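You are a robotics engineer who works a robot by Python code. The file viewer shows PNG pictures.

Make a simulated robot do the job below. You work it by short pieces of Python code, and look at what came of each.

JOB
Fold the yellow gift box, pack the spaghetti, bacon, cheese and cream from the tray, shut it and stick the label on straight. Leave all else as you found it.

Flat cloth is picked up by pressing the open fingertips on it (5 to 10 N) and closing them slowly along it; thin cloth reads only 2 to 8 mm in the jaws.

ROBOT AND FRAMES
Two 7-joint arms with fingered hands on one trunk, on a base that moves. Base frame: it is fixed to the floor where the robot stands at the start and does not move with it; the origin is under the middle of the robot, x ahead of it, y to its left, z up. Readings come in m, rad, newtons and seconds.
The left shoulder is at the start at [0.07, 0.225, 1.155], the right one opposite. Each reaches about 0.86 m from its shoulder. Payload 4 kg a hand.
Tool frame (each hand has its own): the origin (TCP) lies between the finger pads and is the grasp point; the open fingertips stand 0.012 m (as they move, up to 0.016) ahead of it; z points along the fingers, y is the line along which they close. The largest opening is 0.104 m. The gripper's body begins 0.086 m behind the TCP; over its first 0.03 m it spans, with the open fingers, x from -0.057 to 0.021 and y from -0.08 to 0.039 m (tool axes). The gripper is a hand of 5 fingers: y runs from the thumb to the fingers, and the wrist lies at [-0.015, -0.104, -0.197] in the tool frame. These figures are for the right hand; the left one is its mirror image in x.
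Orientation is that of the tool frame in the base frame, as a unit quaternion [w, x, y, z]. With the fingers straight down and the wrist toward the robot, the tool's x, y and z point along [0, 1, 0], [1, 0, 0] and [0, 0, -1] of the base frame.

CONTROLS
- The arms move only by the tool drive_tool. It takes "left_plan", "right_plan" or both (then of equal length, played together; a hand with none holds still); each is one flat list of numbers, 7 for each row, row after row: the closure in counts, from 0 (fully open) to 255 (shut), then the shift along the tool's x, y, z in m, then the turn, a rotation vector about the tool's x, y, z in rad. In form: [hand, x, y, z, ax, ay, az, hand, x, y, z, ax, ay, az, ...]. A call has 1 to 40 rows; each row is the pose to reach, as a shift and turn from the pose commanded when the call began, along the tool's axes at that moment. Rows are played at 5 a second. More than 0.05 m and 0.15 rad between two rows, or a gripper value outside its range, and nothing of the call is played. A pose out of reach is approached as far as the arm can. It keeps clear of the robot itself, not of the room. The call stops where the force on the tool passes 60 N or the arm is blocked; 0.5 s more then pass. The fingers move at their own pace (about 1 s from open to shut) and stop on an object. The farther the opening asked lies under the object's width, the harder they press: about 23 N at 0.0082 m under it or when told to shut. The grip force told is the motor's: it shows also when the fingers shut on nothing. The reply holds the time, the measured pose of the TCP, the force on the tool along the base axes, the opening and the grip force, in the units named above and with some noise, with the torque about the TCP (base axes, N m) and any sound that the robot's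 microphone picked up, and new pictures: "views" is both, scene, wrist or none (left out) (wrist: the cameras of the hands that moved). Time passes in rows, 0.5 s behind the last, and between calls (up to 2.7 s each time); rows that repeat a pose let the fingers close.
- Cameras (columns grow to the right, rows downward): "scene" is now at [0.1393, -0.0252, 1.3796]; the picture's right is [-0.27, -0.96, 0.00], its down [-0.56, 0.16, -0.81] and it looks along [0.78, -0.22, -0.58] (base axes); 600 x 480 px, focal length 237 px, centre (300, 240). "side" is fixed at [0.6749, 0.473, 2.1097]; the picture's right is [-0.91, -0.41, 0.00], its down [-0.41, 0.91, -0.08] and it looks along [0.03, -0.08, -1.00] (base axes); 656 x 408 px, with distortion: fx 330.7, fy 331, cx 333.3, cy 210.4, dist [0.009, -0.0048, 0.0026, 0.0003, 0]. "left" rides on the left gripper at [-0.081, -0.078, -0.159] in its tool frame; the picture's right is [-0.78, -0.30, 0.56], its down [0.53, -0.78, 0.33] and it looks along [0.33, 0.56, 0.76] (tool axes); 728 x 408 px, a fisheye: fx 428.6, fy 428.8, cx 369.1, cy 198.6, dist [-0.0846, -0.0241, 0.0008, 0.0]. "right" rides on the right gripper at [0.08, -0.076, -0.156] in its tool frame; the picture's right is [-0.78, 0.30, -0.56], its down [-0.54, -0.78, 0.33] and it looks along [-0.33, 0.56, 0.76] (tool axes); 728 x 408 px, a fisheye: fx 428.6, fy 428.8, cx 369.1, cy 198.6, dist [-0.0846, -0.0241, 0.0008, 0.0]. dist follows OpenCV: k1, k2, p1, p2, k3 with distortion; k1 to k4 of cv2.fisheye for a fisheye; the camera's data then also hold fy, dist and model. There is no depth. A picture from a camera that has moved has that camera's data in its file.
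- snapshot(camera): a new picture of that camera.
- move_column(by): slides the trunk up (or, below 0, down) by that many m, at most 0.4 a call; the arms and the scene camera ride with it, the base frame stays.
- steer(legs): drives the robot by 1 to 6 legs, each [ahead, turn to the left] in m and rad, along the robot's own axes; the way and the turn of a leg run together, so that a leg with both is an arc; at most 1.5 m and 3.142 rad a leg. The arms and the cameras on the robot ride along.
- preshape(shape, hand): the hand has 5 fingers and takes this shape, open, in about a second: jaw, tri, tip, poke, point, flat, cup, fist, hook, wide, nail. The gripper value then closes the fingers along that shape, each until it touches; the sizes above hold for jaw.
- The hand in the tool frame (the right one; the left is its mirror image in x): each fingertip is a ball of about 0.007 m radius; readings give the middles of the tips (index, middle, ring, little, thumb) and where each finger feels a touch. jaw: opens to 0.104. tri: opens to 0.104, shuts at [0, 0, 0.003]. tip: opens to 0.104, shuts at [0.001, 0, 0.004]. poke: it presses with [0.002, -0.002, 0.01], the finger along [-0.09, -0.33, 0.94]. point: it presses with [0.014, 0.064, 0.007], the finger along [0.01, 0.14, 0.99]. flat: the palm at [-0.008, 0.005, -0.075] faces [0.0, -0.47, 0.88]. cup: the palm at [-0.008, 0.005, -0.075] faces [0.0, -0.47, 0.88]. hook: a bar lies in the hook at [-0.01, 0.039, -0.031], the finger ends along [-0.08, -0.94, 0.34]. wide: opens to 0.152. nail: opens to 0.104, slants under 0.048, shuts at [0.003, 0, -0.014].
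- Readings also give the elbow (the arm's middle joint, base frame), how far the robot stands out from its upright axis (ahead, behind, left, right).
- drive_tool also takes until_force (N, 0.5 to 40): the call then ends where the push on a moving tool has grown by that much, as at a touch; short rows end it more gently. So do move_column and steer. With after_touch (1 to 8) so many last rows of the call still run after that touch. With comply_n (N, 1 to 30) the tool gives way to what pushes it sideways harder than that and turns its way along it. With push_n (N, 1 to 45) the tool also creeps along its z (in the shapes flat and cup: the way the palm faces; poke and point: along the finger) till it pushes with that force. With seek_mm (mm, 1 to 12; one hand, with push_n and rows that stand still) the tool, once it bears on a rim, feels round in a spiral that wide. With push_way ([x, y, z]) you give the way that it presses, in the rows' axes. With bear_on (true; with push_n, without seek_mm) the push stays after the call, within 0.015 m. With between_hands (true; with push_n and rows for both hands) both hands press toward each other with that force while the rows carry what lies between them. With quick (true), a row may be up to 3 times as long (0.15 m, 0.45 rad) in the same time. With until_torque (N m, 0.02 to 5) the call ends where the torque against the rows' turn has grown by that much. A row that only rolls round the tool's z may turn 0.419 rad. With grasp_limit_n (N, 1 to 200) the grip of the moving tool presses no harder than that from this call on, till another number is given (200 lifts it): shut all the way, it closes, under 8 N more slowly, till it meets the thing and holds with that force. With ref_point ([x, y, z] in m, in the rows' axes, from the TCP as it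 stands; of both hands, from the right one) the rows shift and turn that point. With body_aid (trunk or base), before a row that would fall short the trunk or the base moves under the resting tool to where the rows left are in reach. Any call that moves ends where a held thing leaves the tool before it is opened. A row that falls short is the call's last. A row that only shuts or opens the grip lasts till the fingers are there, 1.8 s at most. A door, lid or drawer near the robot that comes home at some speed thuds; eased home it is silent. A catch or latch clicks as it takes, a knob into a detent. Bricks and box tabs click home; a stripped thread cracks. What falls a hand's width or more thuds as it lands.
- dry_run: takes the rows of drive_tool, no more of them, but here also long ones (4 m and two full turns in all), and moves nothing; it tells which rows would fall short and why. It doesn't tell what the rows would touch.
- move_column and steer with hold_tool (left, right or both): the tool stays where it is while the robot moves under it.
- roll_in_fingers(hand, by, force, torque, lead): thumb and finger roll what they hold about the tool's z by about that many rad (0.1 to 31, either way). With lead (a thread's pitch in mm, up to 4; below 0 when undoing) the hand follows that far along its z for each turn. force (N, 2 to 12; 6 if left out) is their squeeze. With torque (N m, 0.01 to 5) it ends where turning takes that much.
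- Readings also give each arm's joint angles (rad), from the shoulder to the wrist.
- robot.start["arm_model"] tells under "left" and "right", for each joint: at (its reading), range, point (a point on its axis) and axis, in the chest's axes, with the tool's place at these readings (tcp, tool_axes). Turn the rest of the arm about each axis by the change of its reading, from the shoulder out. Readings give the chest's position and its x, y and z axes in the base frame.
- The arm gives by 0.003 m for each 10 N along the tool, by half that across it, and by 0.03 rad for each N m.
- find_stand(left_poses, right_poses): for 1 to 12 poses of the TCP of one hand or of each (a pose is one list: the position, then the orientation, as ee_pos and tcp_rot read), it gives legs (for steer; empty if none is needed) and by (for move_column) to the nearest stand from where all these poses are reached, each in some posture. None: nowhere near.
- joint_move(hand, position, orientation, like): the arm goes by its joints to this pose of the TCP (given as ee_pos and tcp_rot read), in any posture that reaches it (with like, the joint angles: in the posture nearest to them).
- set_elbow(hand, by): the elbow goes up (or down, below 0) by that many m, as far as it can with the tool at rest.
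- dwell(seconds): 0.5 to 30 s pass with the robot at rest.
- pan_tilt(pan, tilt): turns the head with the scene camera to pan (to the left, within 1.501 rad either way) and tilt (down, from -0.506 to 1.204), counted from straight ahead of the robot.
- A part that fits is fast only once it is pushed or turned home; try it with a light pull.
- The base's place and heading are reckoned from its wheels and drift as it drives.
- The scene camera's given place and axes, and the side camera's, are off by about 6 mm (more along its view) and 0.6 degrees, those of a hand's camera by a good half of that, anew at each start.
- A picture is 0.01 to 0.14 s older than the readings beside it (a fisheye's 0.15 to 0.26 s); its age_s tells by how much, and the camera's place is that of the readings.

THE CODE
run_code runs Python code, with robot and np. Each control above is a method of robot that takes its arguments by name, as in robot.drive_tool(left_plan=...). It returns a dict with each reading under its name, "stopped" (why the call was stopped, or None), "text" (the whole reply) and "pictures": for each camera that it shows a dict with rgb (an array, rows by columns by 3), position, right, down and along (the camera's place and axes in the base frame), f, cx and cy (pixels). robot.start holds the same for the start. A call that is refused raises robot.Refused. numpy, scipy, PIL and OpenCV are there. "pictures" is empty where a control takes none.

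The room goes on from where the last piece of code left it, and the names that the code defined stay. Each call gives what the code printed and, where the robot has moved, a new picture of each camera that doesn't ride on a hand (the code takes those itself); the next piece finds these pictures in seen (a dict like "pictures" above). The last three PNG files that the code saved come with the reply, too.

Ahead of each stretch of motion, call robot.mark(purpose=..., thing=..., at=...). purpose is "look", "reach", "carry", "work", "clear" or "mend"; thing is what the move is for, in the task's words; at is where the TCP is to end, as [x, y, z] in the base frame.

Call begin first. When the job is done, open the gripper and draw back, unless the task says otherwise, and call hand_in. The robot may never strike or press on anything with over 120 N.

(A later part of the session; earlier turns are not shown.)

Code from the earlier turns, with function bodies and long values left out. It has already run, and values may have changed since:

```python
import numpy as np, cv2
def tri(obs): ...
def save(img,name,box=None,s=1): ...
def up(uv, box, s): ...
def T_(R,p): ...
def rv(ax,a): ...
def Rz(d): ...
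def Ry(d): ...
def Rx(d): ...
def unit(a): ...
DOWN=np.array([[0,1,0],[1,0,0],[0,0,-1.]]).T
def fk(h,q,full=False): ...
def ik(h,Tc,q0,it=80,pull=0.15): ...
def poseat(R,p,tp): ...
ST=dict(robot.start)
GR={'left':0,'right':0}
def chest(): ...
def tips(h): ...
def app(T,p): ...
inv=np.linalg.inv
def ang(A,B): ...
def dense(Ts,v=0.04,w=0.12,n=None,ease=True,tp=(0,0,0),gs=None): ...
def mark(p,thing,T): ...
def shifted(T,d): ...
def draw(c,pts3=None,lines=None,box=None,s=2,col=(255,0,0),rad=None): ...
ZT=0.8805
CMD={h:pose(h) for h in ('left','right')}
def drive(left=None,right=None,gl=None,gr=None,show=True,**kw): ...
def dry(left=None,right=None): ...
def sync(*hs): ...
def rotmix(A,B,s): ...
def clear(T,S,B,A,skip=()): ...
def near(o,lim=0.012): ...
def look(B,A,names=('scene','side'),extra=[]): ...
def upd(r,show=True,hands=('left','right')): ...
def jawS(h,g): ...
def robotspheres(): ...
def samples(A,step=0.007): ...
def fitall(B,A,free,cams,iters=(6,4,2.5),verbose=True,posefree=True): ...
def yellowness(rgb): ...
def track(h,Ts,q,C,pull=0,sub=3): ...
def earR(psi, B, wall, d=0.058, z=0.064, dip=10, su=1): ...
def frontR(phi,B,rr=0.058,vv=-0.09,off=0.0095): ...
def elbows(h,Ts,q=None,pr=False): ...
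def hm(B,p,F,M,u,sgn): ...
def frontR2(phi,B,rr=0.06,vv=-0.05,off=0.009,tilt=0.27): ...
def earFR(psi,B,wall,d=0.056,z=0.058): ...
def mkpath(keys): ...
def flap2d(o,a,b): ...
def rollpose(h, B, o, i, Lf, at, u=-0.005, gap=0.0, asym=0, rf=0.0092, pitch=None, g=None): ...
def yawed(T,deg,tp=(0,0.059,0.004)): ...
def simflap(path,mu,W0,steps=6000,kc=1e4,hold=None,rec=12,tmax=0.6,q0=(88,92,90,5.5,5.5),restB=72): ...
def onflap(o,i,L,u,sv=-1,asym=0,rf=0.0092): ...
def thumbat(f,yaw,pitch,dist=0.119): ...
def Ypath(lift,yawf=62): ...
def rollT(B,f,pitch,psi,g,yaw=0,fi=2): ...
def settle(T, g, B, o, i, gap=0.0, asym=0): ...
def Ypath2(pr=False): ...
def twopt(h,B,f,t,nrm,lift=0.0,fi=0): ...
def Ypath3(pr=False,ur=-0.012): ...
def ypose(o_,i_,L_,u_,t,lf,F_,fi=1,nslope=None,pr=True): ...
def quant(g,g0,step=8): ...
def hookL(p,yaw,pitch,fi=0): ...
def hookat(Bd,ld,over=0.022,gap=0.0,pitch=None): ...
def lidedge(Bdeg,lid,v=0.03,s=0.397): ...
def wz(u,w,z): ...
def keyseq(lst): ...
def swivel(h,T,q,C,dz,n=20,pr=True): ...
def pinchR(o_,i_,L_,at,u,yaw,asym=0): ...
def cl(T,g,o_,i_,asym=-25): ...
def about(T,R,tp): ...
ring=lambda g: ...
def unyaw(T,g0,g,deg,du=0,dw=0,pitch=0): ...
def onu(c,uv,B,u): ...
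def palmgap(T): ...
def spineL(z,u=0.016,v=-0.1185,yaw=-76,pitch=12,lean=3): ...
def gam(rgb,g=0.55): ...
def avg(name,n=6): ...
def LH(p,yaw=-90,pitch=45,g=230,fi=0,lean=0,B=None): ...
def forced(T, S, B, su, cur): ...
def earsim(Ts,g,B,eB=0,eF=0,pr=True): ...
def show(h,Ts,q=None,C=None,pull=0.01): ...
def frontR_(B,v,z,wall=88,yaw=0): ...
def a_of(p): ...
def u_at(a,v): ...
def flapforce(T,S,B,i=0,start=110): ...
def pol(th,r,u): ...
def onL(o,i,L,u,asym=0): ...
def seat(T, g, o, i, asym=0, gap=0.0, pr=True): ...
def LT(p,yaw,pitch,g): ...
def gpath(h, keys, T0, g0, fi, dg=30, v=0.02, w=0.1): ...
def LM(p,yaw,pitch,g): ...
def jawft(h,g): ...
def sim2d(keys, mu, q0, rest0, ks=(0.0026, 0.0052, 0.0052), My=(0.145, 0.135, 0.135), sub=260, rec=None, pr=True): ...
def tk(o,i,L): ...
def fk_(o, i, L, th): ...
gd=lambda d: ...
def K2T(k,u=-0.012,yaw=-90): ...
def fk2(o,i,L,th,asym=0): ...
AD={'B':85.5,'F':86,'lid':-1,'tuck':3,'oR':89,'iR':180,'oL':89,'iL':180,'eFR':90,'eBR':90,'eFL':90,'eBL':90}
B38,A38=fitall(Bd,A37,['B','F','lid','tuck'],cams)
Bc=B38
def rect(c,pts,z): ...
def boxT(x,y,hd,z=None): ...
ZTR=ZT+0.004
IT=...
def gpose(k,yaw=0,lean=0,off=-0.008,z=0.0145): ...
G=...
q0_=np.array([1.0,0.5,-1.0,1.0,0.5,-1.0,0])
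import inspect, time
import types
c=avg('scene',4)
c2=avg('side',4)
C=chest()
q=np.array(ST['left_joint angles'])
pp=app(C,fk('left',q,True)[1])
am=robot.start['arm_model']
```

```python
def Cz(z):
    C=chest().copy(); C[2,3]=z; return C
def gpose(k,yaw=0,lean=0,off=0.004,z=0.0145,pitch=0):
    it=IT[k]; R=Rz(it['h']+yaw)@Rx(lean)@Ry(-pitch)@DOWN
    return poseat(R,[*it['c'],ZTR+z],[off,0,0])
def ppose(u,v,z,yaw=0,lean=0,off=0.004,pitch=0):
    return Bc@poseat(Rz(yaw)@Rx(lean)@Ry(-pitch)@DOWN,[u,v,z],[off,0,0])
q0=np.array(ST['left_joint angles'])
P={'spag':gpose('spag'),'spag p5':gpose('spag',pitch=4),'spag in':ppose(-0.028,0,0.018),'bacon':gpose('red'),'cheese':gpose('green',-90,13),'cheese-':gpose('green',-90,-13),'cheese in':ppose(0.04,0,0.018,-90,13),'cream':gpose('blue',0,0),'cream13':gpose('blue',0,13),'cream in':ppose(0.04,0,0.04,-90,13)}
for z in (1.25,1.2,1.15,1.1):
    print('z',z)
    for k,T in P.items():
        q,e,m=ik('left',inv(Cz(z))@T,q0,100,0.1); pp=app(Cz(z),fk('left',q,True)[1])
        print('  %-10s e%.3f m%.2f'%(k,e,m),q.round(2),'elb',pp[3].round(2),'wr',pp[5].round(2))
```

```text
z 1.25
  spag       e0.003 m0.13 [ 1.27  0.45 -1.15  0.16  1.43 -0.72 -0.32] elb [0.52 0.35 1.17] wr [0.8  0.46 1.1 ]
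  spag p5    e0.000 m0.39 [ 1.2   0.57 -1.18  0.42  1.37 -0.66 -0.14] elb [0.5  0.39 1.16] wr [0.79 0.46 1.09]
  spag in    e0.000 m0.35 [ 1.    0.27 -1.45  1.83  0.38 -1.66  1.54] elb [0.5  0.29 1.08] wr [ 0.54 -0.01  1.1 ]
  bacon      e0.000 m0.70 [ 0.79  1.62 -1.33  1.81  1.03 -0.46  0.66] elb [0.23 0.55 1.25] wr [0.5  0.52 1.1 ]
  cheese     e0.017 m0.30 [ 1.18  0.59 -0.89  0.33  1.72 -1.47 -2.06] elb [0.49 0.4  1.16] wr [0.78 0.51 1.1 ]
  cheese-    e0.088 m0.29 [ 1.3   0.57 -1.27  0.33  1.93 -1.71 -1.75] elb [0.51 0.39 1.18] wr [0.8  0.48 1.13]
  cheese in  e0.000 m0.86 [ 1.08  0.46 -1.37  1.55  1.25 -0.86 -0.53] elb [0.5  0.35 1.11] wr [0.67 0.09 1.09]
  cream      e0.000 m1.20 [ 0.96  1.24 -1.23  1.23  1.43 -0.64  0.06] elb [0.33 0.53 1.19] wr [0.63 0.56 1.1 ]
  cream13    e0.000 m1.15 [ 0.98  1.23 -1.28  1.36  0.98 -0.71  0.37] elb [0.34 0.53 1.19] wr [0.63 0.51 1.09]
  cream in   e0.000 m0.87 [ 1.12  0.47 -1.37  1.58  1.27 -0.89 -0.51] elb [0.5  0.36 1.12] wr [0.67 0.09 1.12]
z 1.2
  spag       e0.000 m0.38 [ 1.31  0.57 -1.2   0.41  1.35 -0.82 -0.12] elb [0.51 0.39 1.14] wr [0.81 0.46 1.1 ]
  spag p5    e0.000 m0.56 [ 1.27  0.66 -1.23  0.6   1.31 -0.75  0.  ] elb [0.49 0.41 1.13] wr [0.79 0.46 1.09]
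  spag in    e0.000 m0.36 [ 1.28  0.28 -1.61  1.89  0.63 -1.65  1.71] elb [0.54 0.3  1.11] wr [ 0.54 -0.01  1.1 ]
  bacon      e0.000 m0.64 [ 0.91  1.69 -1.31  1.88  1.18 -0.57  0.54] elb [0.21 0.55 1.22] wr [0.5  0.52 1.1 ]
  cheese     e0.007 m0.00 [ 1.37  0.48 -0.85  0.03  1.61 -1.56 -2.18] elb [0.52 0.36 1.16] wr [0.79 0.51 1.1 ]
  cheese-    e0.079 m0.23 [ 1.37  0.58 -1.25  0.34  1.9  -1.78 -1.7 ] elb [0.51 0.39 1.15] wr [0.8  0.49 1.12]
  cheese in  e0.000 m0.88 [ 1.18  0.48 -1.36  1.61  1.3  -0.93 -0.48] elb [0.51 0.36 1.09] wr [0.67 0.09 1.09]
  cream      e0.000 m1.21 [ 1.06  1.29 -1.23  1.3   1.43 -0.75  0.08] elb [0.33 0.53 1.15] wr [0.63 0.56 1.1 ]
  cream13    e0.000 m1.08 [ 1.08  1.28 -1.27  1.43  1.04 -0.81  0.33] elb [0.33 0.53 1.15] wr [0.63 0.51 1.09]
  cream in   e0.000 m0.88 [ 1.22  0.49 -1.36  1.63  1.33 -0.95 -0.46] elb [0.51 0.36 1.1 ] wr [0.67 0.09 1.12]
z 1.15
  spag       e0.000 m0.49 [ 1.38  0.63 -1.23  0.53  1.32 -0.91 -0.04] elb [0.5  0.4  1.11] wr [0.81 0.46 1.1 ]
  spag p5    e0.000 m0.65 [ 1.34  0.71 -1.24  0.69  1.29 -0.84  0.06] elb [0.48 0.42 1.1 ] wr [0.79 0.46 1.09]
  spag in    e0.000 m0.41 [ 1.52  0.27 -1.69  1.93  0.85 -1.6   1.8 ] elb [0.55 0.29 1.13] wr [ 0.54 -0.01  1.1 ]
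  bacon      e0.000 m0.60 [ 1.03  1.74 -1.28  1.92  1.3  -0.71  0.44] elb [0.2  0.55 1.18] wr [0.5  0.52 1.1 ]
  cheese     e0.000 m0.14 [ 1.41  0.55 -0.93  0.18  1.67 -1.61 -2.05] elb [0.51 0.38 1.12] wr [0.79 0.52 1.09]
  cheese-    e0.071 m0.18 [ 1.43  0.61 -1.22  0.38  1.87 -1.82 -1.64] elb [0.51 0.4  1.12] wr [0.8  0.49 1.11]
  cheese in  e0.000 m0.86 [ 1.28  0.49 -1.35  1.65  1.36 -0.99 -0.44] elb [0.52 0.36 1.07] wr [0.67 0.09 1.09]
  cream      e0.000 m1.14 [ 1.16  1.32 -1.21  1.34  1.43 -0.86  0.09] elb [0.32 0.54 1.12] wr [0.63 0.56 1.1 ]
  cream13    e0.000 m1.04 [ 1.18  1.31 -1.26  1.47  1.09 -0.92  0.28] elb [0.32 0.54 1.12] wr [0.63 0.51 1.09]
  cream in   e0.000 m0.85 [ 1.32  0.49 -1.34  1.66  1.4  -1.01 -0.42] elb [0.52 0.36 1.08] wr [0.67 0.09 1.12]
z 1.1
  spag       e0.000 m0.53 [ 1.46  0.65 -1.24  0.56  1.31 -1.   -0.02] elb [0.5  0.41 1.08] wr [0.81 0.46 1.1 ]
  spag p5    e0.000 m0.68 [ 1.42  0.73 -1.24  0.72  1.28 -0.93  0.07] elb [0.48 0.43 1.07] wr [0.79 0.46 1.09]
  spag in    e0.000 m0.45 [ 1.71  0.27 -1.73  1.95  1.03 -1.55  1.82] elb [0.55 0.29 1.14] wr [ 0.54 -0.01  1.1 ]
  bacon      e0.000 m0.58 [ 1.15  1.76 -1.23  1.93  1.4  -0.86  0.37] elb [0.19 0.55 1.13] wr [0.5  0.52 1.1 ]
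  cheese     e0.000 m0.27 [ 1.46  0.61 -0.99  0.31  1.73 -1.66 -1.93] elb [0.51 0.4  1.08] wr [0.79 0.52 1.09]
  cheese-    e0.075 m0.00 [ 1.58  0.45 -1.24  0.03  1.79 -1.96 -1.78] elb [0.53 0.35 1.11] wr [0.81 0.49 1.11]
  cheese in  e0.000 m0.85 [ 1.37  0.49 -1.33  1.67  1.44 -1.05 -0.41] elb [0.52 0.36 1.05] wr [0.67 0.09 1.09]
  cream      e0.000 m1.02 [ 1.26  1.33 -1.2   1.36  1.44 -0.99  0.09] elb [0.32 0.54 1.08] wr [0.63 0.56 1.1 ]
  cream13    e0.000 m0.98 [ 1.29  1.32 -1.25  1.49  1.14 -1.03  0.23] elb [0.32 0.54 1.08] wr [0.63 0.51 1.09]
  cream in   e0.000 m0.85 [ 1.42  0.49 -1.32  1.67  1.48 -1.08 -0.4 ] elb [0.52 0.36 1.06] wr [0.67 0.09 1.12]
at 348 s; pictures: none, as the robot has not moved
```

```python
NT=unit([0,-0.47,0.88]); FT=unit([0,0.88,0.47])
def flatpose(h,P,psi,p,tp=(0,0.105,-0.02),B=None,roll=0):
    sv=1 if h=='left' else -1
    n=np.array([-np.sin(np.radians(psi)),-sv*np.cos(np.radians(psi)),0]); f0=np.array([np.cos(np.radians(psi)),-sv*np.sin(np.radians(psi)),0])
    f=f0*np.cos(np.radians(p))-np.array([0,0,1.])*np.sin(np.radians(p))
    n=rv(f,np.radians(roll*sv))@n
    R=np.c_[np.cross(f,n),f,n]@np.c_[[1,0,0],FT,NT].T
    return (Bc if B is None else B)@poseat(R,P,tp)
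qr=np.array(ST['right_joint angles']); ql=np.array(ST['left_joint angles'])
for z in (1.32,1.25,1.15):
  print('z',z)
  for p in (20,40):
    for nm,P_,psi in (('wait',[0.04,-0.25,0.2],28),('start',[0.115,-0.178,0.19],28),('end',[-0.03,-0.118,0.135],28)):
        T=flatpose('right',P_,psi,p); q,e,m=ik('right',inv(Cz(z))@T,qr,100,0.1); pp=app(Cz(z),fk('right',q,True)[1])
        T=flatpose('left',np.array(P_)*[1,-1,1],psi,p); q2,e2,m2=ik('left',inv(Cz(z))@T,ql,100,0.1); pp2=app(Cz(z),fk('left',q2,True)[1])
        print('  p%d %-6s e%.3f m%.2f'%(p,nm,e,m),q.round(2),'elb',pp[3].round(2),'wr',pp[5].round(2),'| L e%.3f m%.2f'%(e2,m2),'elb',pp2[3].round(2),'wr',pp2[5].round(2))
```

```text
z 1.32
  p20 wait   e0.000 m0.71 [ 0.05  0.68  0.19  1.8   1.77 -1.23  0.68] elb [ 0.26 -0.44  1.07] wr [ 0.56 -0.45  1.16] | L e0.000 m0.35 elb [0.18 0.51 1.17] wr [0.47 0.39 1.16]
  p20 start  e0.000 m0.83 [ 0.29  0.53 -0.06  1.69  1.56 -1.14  0.75] elb [ 0.33 -0.39  1.05] wr [ 0.63 -0.37  1.15] | L e0.000 m0.52 elb [0.32 0.52 1.23] wr [0.55 0.33 1.15]
  p20 end    e0.000 m0.40 [-0.25  0.52  0.02  2.12  1.5  -0.97  0.71] elb [ 0.18 -0.39  1.04] wr [ 0.47 -0.32  1.09] | L e0.000 m0.20 elb [0.32 0.52 1.21] wr [0.41 0.25 1.09]
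  p40 wait   e0.000 m0.68 [ 0.31  0.93 -0.1   1.83  1.71 -1.28  1.09] elb [ 0.31 -0.49  1.14] wr [ 0.59 -0.42  1.24] | L e0.000 m0.32 elb [0.26 0.55 1.31] wr [0.51 0.37 1.24]
  p40 start  e0.000 m0.72 [ 0.58  0.69 -0.33  1.68  1.49 -1.28  1.18] elb [ 0.39 -0.43  1.11] wr [ 0.66 -0.34  1.23] | L e0.000 m0.53 elb [0.36 0.52 1.27] wr [0.59 0.31 1.23]
  p40 end    e0.000 m0.31 [ 0.02  0.71 -0.15  2.21  1.3  -1.17  1.32] elb [ 0.25 -0.44  1.07] wr [ 0.51 -0.3   1.18] | L e0.002 m0.00 elb [0.43 0.48 1.37] wr [0.45 0.24 1.18]
z 1.25
  p20 wait   e0.000 m0.62 [ 0.14  0.76  0.21  1.89  1.79 -1.25  0.86] elb [ 0.28 -0.46  1.02] wr [ 0.56 -0.45  1.16] | L e0.000 m0.23 elb [0.22 0.55 1.24] wr [0.47 0.39 1.16]
  p20 start  e0.000 m0.73 [ 0.39  0.59 -0.06  1.78  1.56 -1.18  0.94] elb [ 0.35 -0.41  1.  ] wr [ 0.63 -0.37  1.15] | L e0.000 m0.42 elb [0.34 0.53 1.25] wr [0.55 0.33 1.15]
  p20 end    e0.000 m0.25 [-0.18  0.57  0.08  2.27  1.46 -1.04  0.96] elb [ 0.2  -0.41  0.97] wr [ 0.47 -0.32  1.09] | L e0.000 m0.03 elb [0.33 0.53 1.2 ] wr [0.41 0.25 1.09]
  p40 wait   e0.000 m0.65 [ 0.48  1.02 -0.15  1.86  1.8  -1.32  1.22] elb [ 0.33 -0.51  1.1 ] wr [ 0.59 -0.42  1.24] | L e0.000 m0.29 elb [0.25 0.55 1.25] wr [0.51 0.37 1.24]
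  p40 start  e0.000 m0.69 [ 0.75  0.77 -0.4   1.72  1.57 -1.32  1.31] elb [ 0.41 -0.45  1.08] wr [ 0.66 -0.34  1.23] | L e0.000 m0.49 elb [0.36 0.52 1.22] wr [0.59 0.31 1.23]
  p40 end    e0.000 m0.22 [ 0.19  0.84 -0.17  2.29  1.4  -1.2   1.52] elb [ 0.29 -0.47  1.03] wr [ 0.51 -0.3   1.18] | L e0.000 m0.00 elb [0.33 0.52 1.14] wr [0.45 0.24 1.18]
z 1.15
  p20 wait   e0.000 m0.58 [ 0.36  0.88  0.18  1.93  1.85 -1.29  1.1 ] elb [ 0.32 -0.48  0.96] wr [ 0.56 -0.45  1.16] | L e0.000 m0.20 elb [0.2  0.55 1.16] wr [0.47 0.39 1.16]
  p20 start  e0.000 m0.68 [ 0.62  0.69 -0.11  1.83  1.6  -1.23  1.18] elb [ 0.39 -0.43  0.95] wr [ 0.63 -0.37  1.15] | L e0.000 m0.37 elb [0.32 0.54 1.14] wr [0.55 0.33 1.15]
  p20 end    e0.000 m0.12 [ 0.05  0.7   0.12  2.39  1.49 -1.12  1.32] elb [ 0.26 -0.44  0.9 ] wr [ 0.47 -0.32  1.09] | L e0.084 m0.00 elb [0.33 0.53 1.21] wr [0.45 0.27 1.09]
  p40 wait   e0.000 m0.60 [ 0.85  1.1  -0.32  1.82  1.92 -1.41  1.37] elb [ 0.36 -0.52  1.06] wr [ 0.59 -0.42  1.24] | L e0.000 m0.34 elb [0.27 0.55 1.16] wr [0.51 0.37 1.24]
  p40 start  e0.000 m0.63 [ 1.05  0.83 -0.53  1.69  1.7  -1.38  1.45] elb [ 0.44 -0.46  1.05] wr [ 0.66 -0.34  1.23] | L e0.000 m0.52 elb [0.37 0.52 1.15] wr [0.59 0.31 1.23]
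  p40 end    e0.000 m0.19 [ 0.57  0.99 -0.27  2.32  1.6  -1.23  1.75] elb [ 0.35 -0.5   1.  ] wr [ 0.51 -0.3   1.18] | L e0.017 m0.00 elb [0.35 0.53 1.13] wr [0.46 0.24 1.18]
at 348 s; pictures: none, as the robot has not moved
```

```python
def pad(Ts,n): return list(Ts)+[Ts[-1]]*(n-len(Ts))
L0,R0=CMD['left'],CMD['right']
L1=shifted(L0,[0,0,0.007]); R1=shifted(R0,[0,0,0.007])
Lh=shifted(gpose('spag',pitch=2),[-0.035,0,0.115])
Lm=T_(rotmix(L0,Lh,0.25),[0.675,0.20,1.04])
Lk=[L1,shifted(L0,[0,0,0.05]),shifted(L0,[0.0,0.005,0.095]),Lm,T_(rotmix(L0,Lh,0.7),[0.77,0.35,1.045]),Lh]
Rw=flatpose('right',[0.04,-0.25,0.2],28,30)
Rk=[R1,shifted(R0,[0,0,0.05]),shifted(R0,[-0.003,-0.005,0.095]),T_(rotmix(R0,Rw,0.35),[0.6,-0.12,1.07]),Rw]
print(Rw[:3,3],np.degrees(ang(R0,Rw)))
Lp=dense(Lk,v=0.04,w=0.12); Rp=dense(Rk,v=0.035,w=0.12); n=max(len(Lp),len(Rp)); print(len(Lp),len(Rp))
Lp=[L1,L1]+dense(Lk,v=0.04,w=0.12,n=n); Rp=[R1,R1]+dense(Rk,v=0.035,w=0.12,n=n)
gL=[200,160]+[160]*4+list(np.linspace(160,70,n-4).round()); gR=[200,160]+[160]*n
for i,(a,b) in enumerate(zip(Lp,Rp)):
    print(i,a[:3,3].round(3),near(clear(a,jawS('left',gL[i]),Bc,A38),0.02),'|',b[:3,3].round(3),near(clear(b,jawS('right',gR[i]),Bc,A38),0.02))
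dry(left=Lp,right=Rp); elbows('left',Lp); elbows('right',Rp)
```

```text
[ 0.6419 -0.2409  1.1221] 86.87130197353797
19 18
0 [0.664 0.119 0.914] iL:-4(0) eFL:1(0) eBL:3(9) oL:4(0) floor:20(9) | [ 0.596 -0.028  0.92 ] F:5(36)
1 [0.664 0.119 0.914] iL:4(0) eFL:8(0) eBL:11(9) oL:12(0) floor:20(9) | [ 0.596 -0.028  0.92 ] F:12(40)
2 [0.664 0.119 0.931] iL:4(0) eFL:8(0) eBL:11(9) oL:12(0) | [ 0.596 -0.028  0.934] F:12(38)
3 [0.664 0.119 0.964] iL:5(0) oL:13(0) eBL:13(9) eFL:14(0) | [ 0.596 -0.028  0.96 ] F:11(36)
4 [0.664 0.124 1.001]  | [ 0.594 -0.03   0.993] 
5 [0.665 0.136 1.018]  | [ 0.593 -0.036  1.016] 
6 [0.668 0.157 1.03 ]  | [ 0.594 -0.049  1.032] 
7 [0.672 0.182 1.037] dL:19(27) | [ 0.595 -0.068  1.045] 
8 [0.676 0.205 1.04 ] dL:15(31) | [ 0.597 -0.089  1.056] 
9 [0.684 0.226 1.042] dL:17(22) | [ 0.599 -0.109  1.065] 
10 [0.695 0.248 1.043]  | [ 0.601 -0.126  1.073] 
11 [0.709 0.27  1.044]  | [ 0.603 -0.14   1.081] 
12 [0.725 0.293 1.044]  | [ 0.606 -0.155  1.088] 
13 [0.743 0.315 1.045]  | [ 0.61  -0.169  1.095] 
14 [0.761 0.338 1.045]  | [ 0.614 -0.182  1.102] 
15 [0.779 0.361 1.044]  | [ 0.619 -0.195  1.108] 
16 [0.8   0.384 1.04 ]  | [ 0.624 -0.208  1.113] 
17 [0.824 0.408 1.033]  | [ 0.63  -0.219  1.117] 
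18 [0.849 0.431 1.024]  | [ 0.636 -0.231  1.12 ] 
19 [0.868 0.448 1.017]  | [ 0.64  -0.238  1.122] 
20 [0.876 0.455 1.014]  | [ 0.642 -0.241  1.122] 
dry: every row is in reach
left fingertips at the last pose, as now bent (base frame): [[0.889, 0.452, 1.008], [0.887, 0.469, 1.009], [0.884, 0.484, 1.012], [0.881, 0.5, 1.023], [0.869, 0.455, 1.01]]
right fingertips at the last pose, as now bent (base frame): [[0.649, -0.235, 1.121], [0.638, -0.244, 1.108], [0.629, -0.251, 1.097], [0.628, -0.265, 1.083], [0.635, -0.239, 1.123]]
left elbow end [0.459 0.45  1.264] forearm-table [175, 175, 192, 224, 262, 278, 290, 298, 302, 303, 305, 306, 307, 307, 308, 308, 304, 297, 288, 281, 278] q [ 1.3   0.82 -1.46  0.86  1.37 -0.72  0.19] m 0.82
right elbow end [ 0.323 -0.358  1.035] forearm-table [164, 164, 169, 175, 175, 171, 174, 180, 188, 195, 200, 203, 206, 208, 209, 210, 211, 211, 210, 210, 210] q [ 0.25  0.39  0.37  1.83  1.39 -1.7   0.88] m 0.31
at 348 s; pictures: scene, side
```

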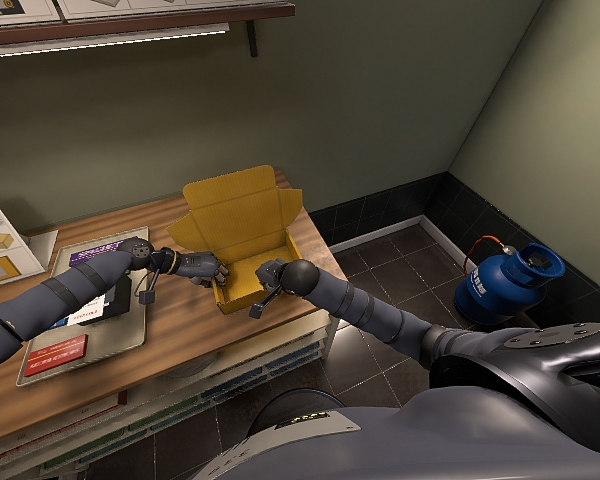

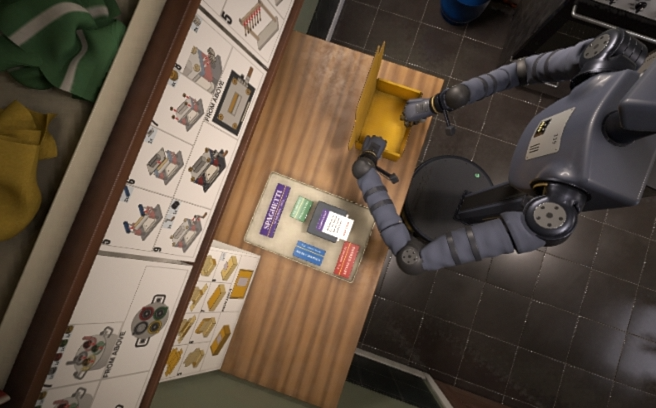

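```python
L1=shifted(L0,[0,-0.002,0.007]); R1=shifted(R0,[-0.001,-0.004,0.007])
L2=shifted(L0,[-0.004,-0.002,0.092]); R2=shifted(R0,[-0.003,-0.005,0.088])
Lp=[L1,L1]+dense([L1,shifted(L1,[0,-0.001,0.04]),L2],v=0.035,n=4); Rp=[R1,R1]+dense([R1,R2],v=0.035,n=4)
mark('clear','yellow gift box',L2)
drive(left=Lp,right=Rp,gl=[200,160,150,150,150,150],gr=[200,160,150,150,150,150],grasp_limit_n=200)
sync()
Lk=[CMD['left'],T_(rotmix(L0,Lh,0.25),[0.655,0.20,1.04]),T_(rotmix(L0,Lh,0.7),[0.76,0.36,1.045]),Lh]
Rk=[CMD['right'],T_(rotmix(R0,Rw,0.35),[0.6,-0.12,1.07]),Rw]
n=15
Lp=dense(Lk,n=n); Rp=dense(Rk,n=n); gL=quant(list(np.linspace(150,70,n)),150)
print(min(min(v[0] for v in clear(a,jawS('left',g),Bc,A38).values()) for a,g in zip(Lp,gL)))
print(max(np.linalg.norm(b[:3,3]-a[:3,3]) for a,b in zip(Lp,Lp[1:])),max(ang(a,b) for a,b in zip(Lp,Lp[1:])),max(ang(a,b) for a,b in zip(Rp,Rp[1:])))
look(Bc,A38)
```

```text
t 351.0 stopped: None
  left [0.6608 0.1183 0.9991] F [0.2, -0.4, -0.1] M [0.01, 0.01, -0.01] gap 0.0438 gf 0.1 q [ 1.19  0.81 -1.46  1.64  1.89 -0.95 -1.  ]
  right [ 0.5913 -0.0344  0.996 ] F [-0.1, 0.4, 0.1] M [0.0, -0.01, 0.0] gap 0.0436 gf 0.1 q [ 0.34  0.3  -0.73  2.19  0.23 -1.62  0.43]
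  > left joints allow a turn about the tool's z of: [2.443, -3.316]
  > right joints allow a turn about the tool's z of: [0.873, -4.014]
  > stops so far: 1
  err left [ 0.0006  0.0011 -0.0001] 0.008
  err right [-0.0016 -0.0019 -0.0051] 0.017
0.033156223752721134
0.04017286533516161 0.127473189257367 0.11426506844978775
at 351 s; pictures: scene, side, a.png
```

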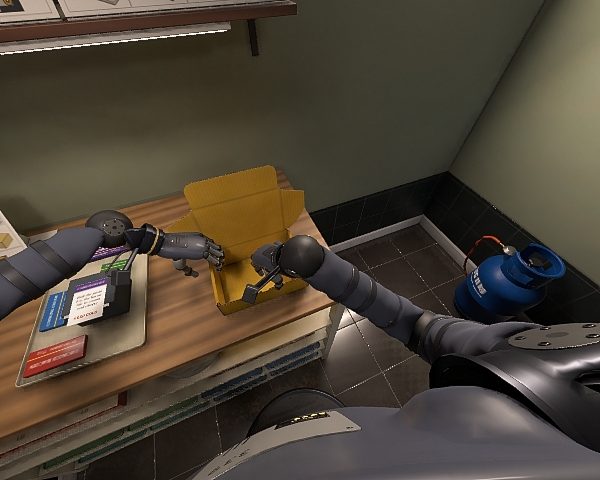

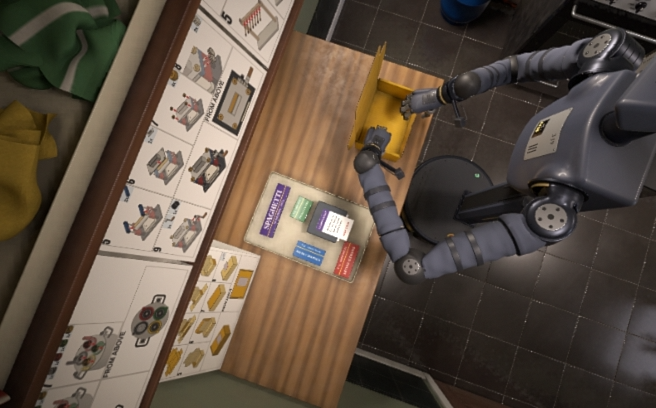

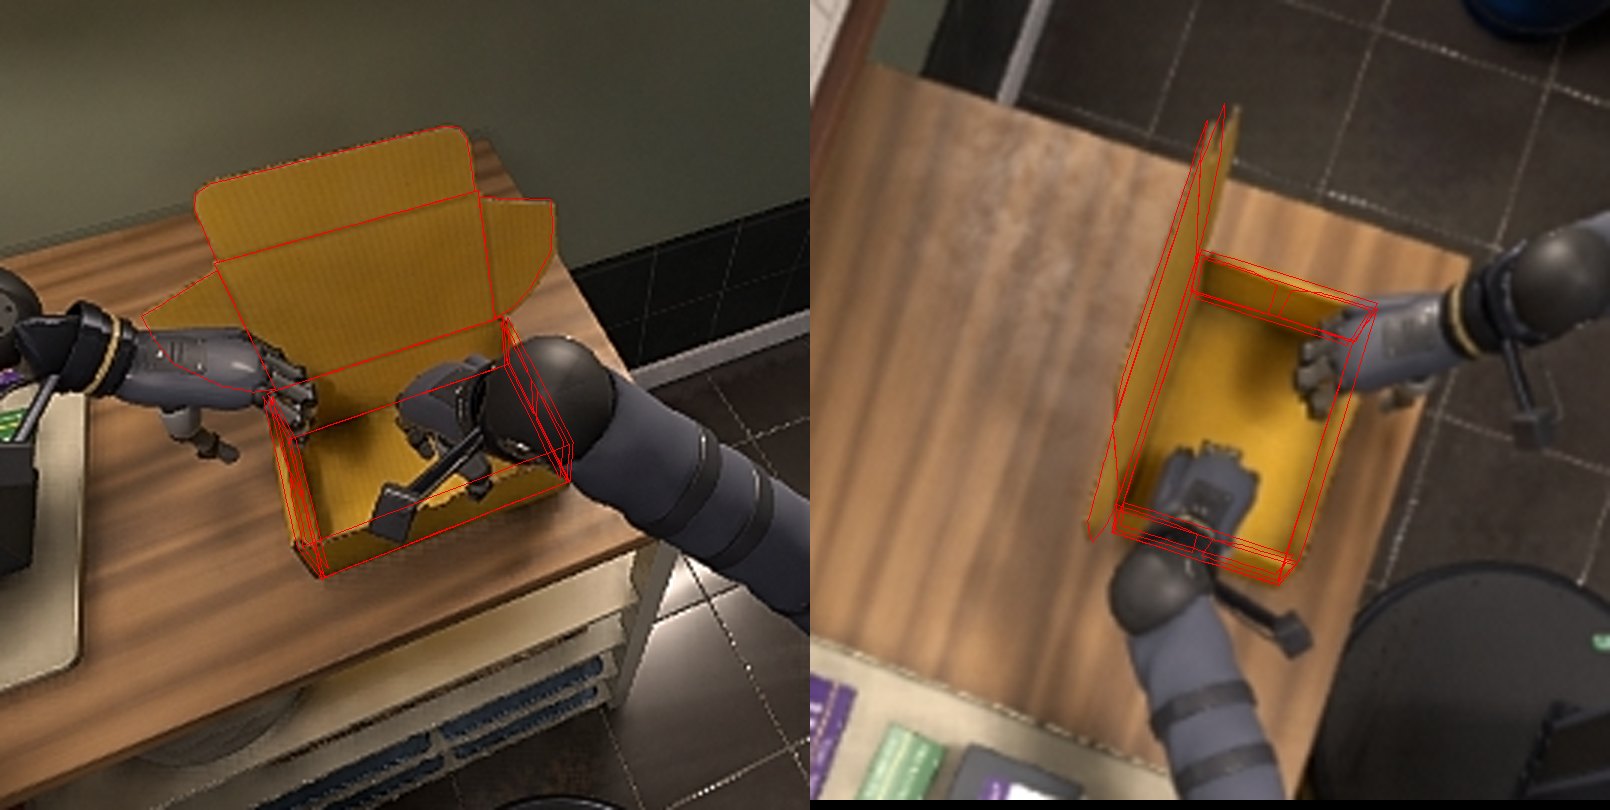

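```python
mark('reach','spaghetti',gpose('spag'))
drive(left=Lp,right=Rp,gl=gL,gr=150)
r=robot.move_column(by=-0.172,hold_tool='both'); upd(r); sync()
print(ST['chest position'])
cl_=avg('left',3); save(cl_['rgb'],'l.png',None,2)
```

```text
t 354.5 stopped: None
  left [0.8747 0.4567 1.0148] F [-1.2, -0.3, -0.1] M [0.02, -0.03, -0.03] gap 0.0717 gf 0.0 q [ 1.33  0.85 -1.51  0.93  1.35 -0.71  0.25]
  right [ 0.6411 -0.2393  1.1205] F [0.2, -0.3, -0.3] M [-0.03, -0.01, 0.02] gap 0.0436 gf 0.0 q [ 0.24  0.39  0.39  1.85  1.4  -1.7   0.88]
  > left joints allow a turn about the tool's z of: [0.524, -1.396]
  > right joints allow a turn about the tool's z of: [2.443, -2.269]
  > stops so far: 1
  err left [-0.0015  0.0015  0.0008] 0.005
  err right [-0.0008  0.0016 -0.0016] 0.005
t 357.6 stopped: None
  left [0.8749 0.4565 1.015 ] F [-0.1, -0.3, 0.3] M [0.0, 0.0, -0.01] gap 0.0722 gf 0.0 q [ 1.61  0.89 -1.45  0.99  1.36 -1.04  0.22]
  right [ 0.6422 -0.2405  1.1214] F [-0.4, 0.5, -0.1] M [-0.01, 0.02, -0.03] gap 0.0436 gf 0.1 q [ 0.63  0.53  0.33  1.9   1.53 -1.86  1.31]
  > stops so far: 1
[0.1635, 0.0005, 1.1519]
at 358 s; pictures: scene, side, l.png
```

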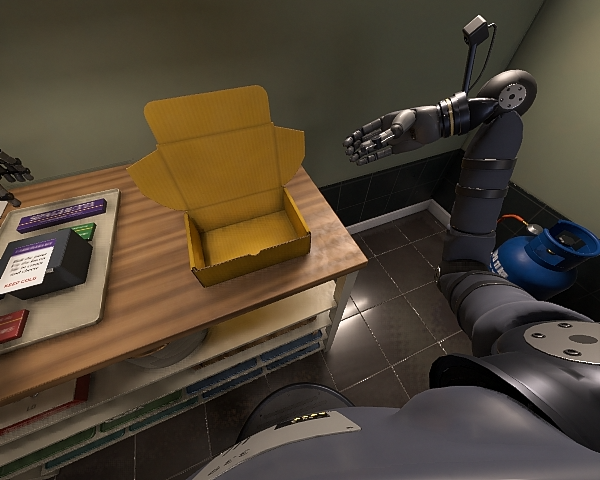

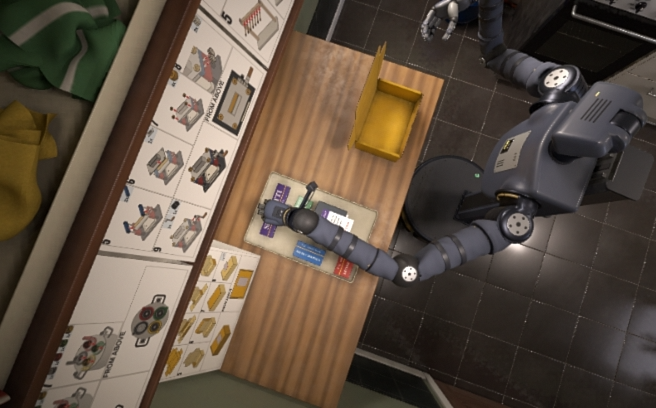

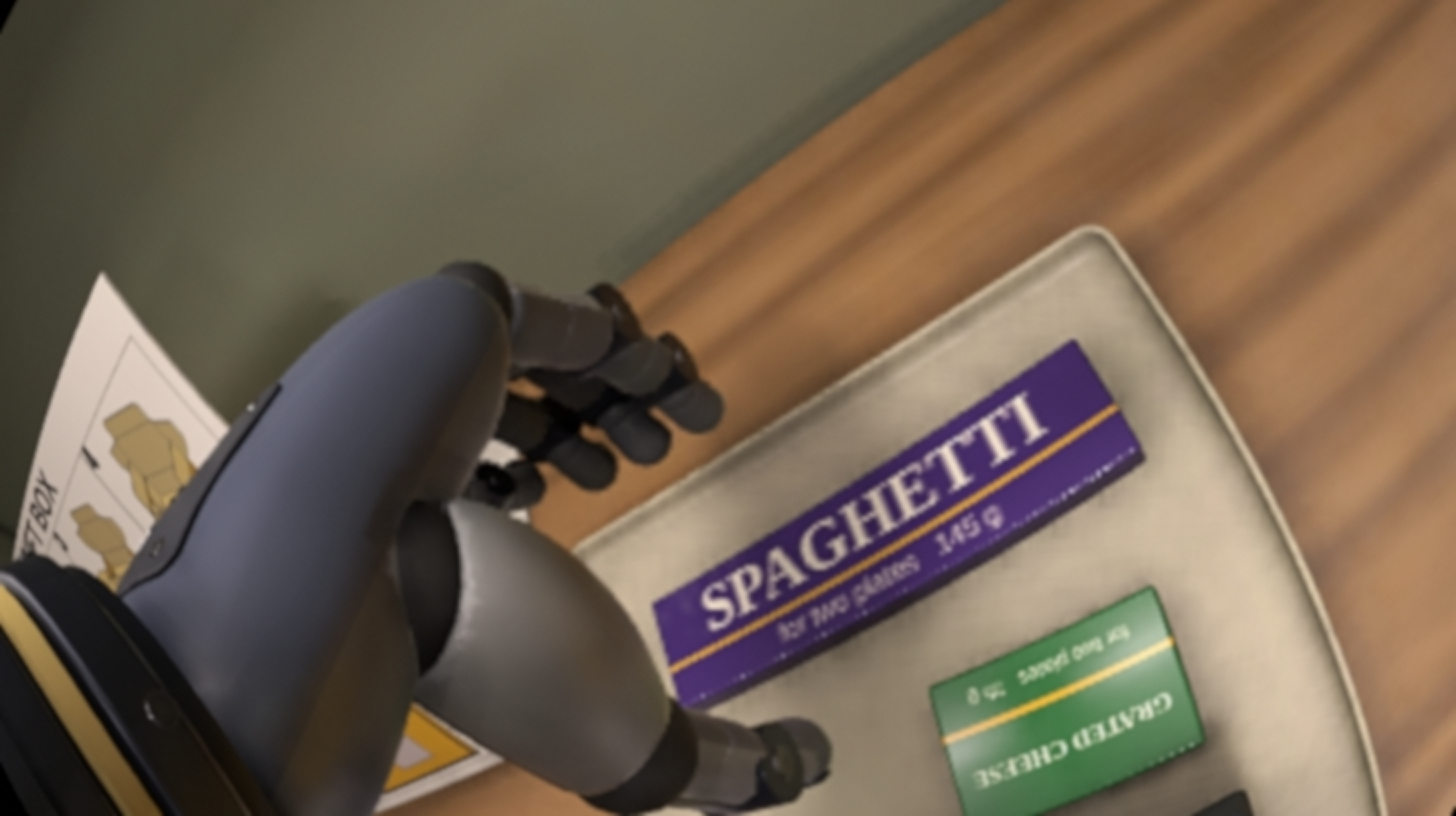

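```python
cs_=avg('scene',6)
def itemwire(k):
    it=IT[k]; T=T_(Rz(it['h']),[*it['c'],ZT]); a,b=it['lx']/2,it['ly']/2
    top=np.array([[a,b,it['top']],[a,-b,it['top']],[-a,-b,it['top']],[-a,b,it['top']],[a,b,it['top']]]); bot=top.copy(); bot[:,2]=ZTR-ZT
    return [app(T,top),app(T,bot)]
W=itemwire('spag')+itemwire('green')
draw(cl_,lines=W,box=(300,130,680,408),s=4).save('l.png')
draw(cs_,lines=W,box=(0,180,130,270),s=10).save('s.png')
save(cs_['rgb'],'z.png',(0,180,130,270),10)
```

```text
at 358 s; pictures: l.png, s.png, z.png
```

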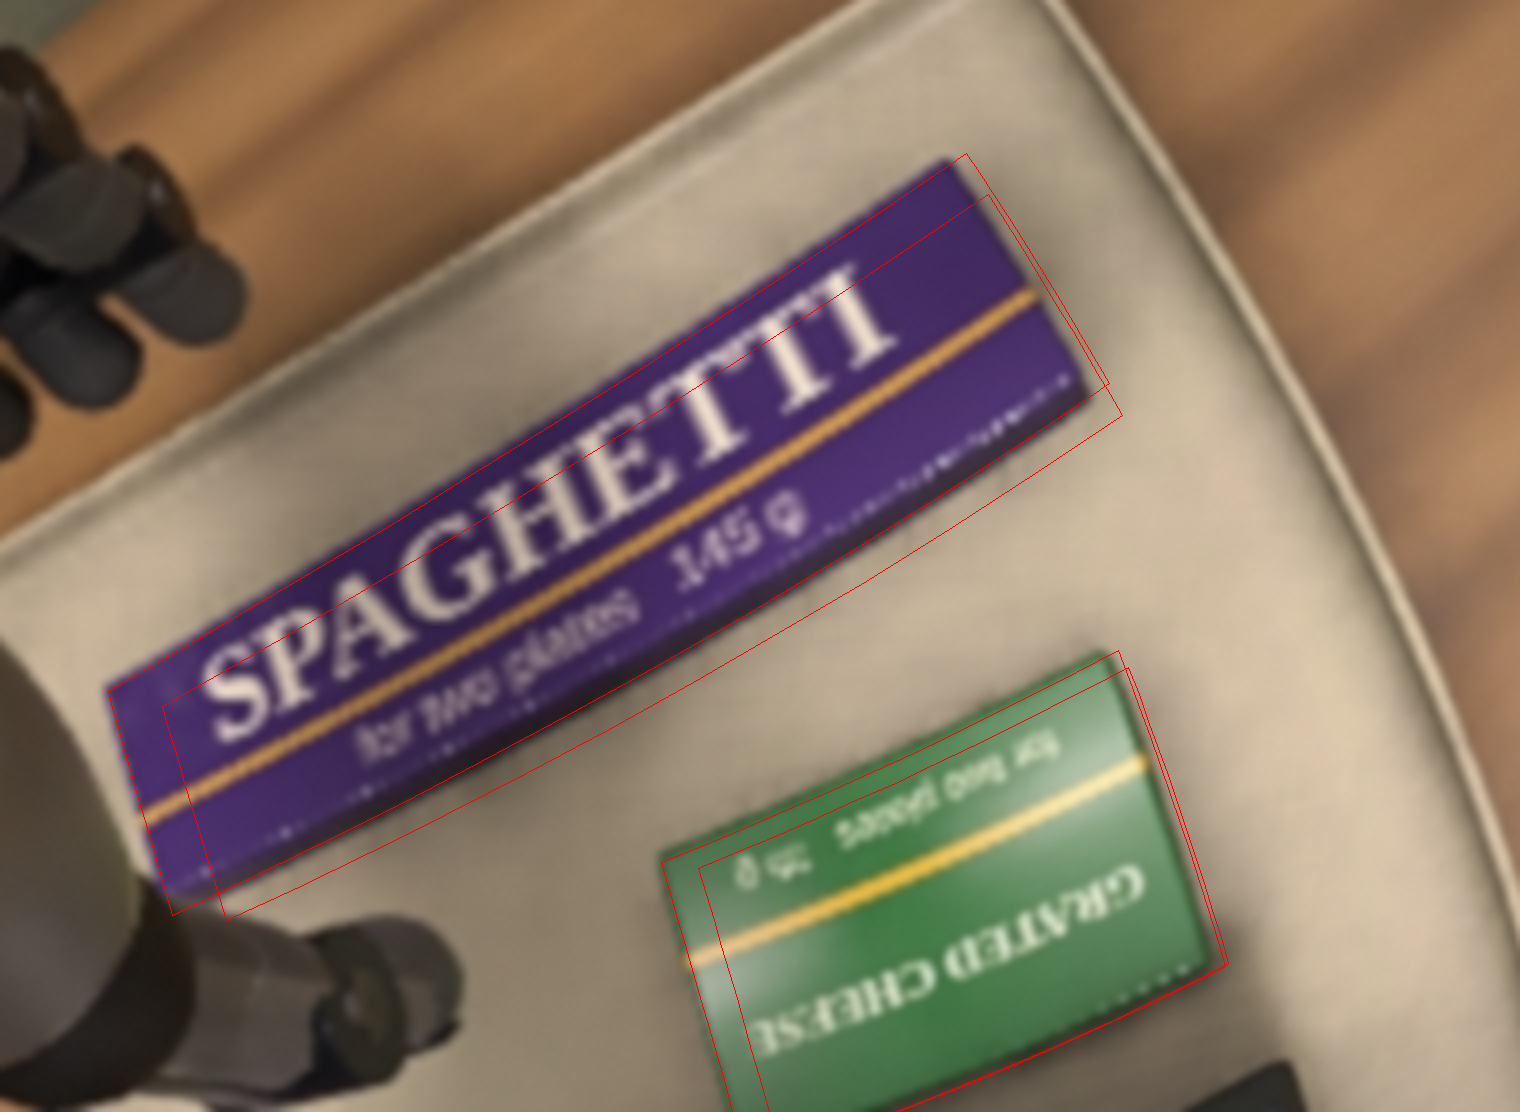

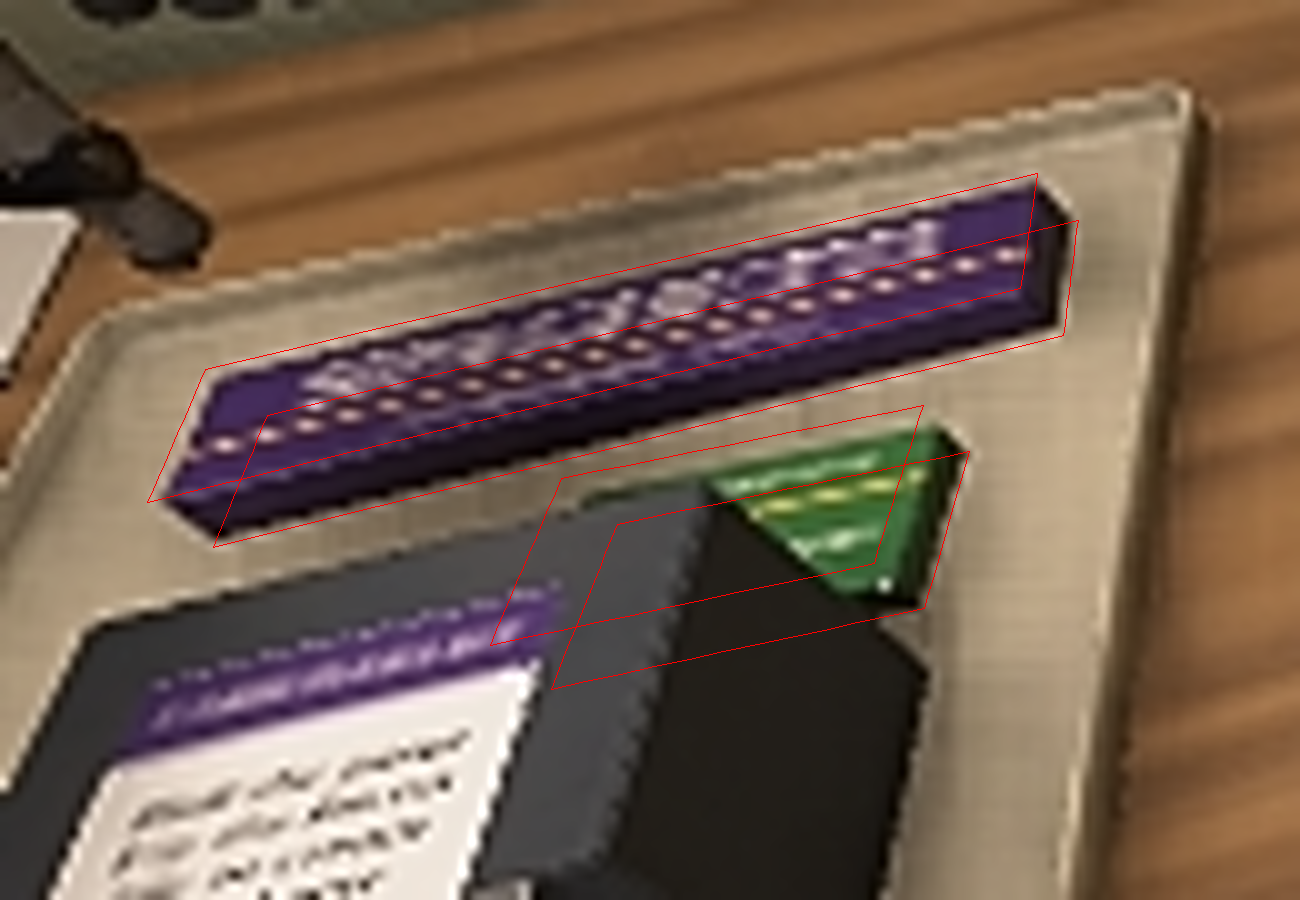

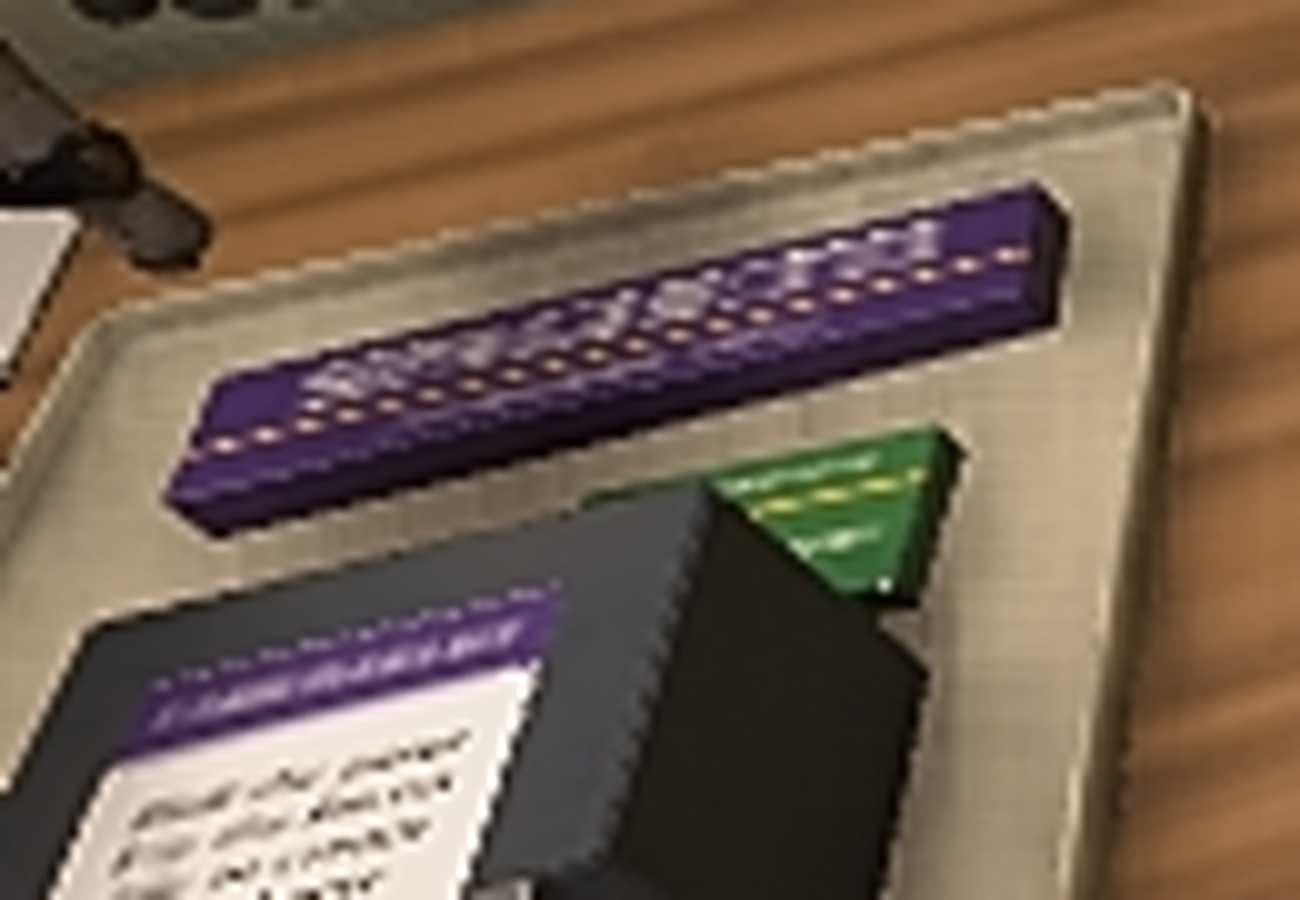

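```python
bl=(300,130,680,408); bs=(0,180,130,270)
Lq=lambda p:(cl_,up(p,bl,4)); Sq=lambda p:(cs_,up(p,bs,10))
pts={'sp far-left top':[Lq((104,690)),Sq((217,378))],'sp far-right top':[Lq((946,155)),Sq((1037,181))],'sp near-right top':[Lq((1080,372)),Sq((1025,290))],'sp near-left top':[Lq((163,897)),Sq((162,503))],
 'sp near-right bot':[Lq((1092,398)),Sq((1060,326))],
 'ch far-left top':[Lq((656,856)),Sq((582,495))],'ch far-right top':[Lq((1104,649)),Sq((937,425))],'ch near-right top':[Lq((1209,958)),Sq((890,585))],'ch near-right bot':[Lq((1211,963)),Sq((918,603))]}
X={}
for k,o in pts.items():
    X[k],e=tri(o); print(k,X[k].round(4),round(X[k][2]-ZT,4),e)
print('disp corner',tri([Lq((1290,1060)),Sq((712,482))]))
```

```text
sp far-left top [0.9305 0.5647 0.8965] 0.016 [array([ 0.8, -0.6]), array([-0.5,  0.1])]
sp far-right top [0.9496 0.3668 0.8974] 0.0169 [array([-0.1,  0.3]), array([ 0.1, -0.1])]
sp near-right top [0.9015 0.362  0.8968] 0.0163 [array([ 0.1, -0.2]), array([-0.,  0.])]
sp near-left top [0.8825 0.56   0.8968] 0.0163 [array([ 0.7, -0.5]), array([-0.4,  0.1])]
sp near-right bot [0.9015 0.3617 0.8825] 0.002 [array([ 0.2, -0.4]), array([-0.1,  0.1])]
ch far-left top [0.8574 0.4606 0.8931] 0.0126 [array([ 0.4, -0.5]), array([-0.2,  0.1])]
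ch far-right top [0.8572 0.3769 0.8932] 0.0127 [array([-0.2,  0.5]), array([ 0.1, -0.1])]
ch near-right top [0.8007 0.3768 0.8926] 0.0121 [array([-0.3,  0.5]), array([ 0.1, -0.1])]
ch near-right bot [0.8002 0.3762 0.8846] 0.0041 [array([ 0.5, -0.8]), array([-0.3,  0.2])]
disp corner (array([0.7811, 0.3689, 0.9525]), [array([-2.8,  4.2]), array([ 1.2, -0.6])])
at 358 s; pictures: none, as the robot has not moved
```

```python
IT['spag'].update(c=[0.915,0.4625],h=5.5,lx=0.048,ly=0.199,top=0.0175)
IT['green'].update(c=[0.828,0.418],h=0.0,lx=0.0565,ly=0.0837,top=0.0135)
ZTR=ZT+0.003
print(np.array(ST['left_fingertips']))
G=gpose('spag',z=0.012,pitch=1.2)
print(app(G,np.array(ST['left_fingertips'])))
Lp=dense([CMD['left'],shifted(G,[-0.004,0,0.05]),shifted(G,[0,0,0.014])],v=0.03)
drive(left=Lp,gl=80)
print(tips('left'))
c=avg('left',2); draw(c,lines=itemwire('spag')).save('l.png')
```

```text
[[-0.0053  0.0438  0.0041]
 [ 0.0103  0.0455  0.0036]
 [ 0.027   0.0453 -0.0002]
 [ 0.0417  0.0427 -0.0133]
 [-0.0005 -0.0454  0.0023]]
[[0.9596 0.4574 0.8923]
 [0.9598 0.4731 0.8929]
 [0.9579 0.4897 0.8966]
 [0.9536 0.5041 0.9097]
 [0.8703 0.4537 0.8922]]
t 359.2 stopped: None
  left [0.9155 0.4593 0.9081] F [0.3, -0.5, 0.6] M [0.01, -0.04, -0.03] gap 0.0691 gf 0.1 q [ 1.43  0.68 -1.39  0.61  1.42 -0.86  0.03]
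  > left joints allow a turn about the tool's z of: [0.175, -1.047]
  > stops so far: 1
  err left [ 0.0001  0.0008 -0.0014] 0.004
[[0.9581 0.4574 0.9049]
 [0.9573 0.4743 0.9052]
 [0.9554 0.4905 0.909 ]
 [0.9554 0.5068 0.9225]
 [0.8717 0.4552 0.9054]]
at 359 s; pictures: scene, side, l.png
```

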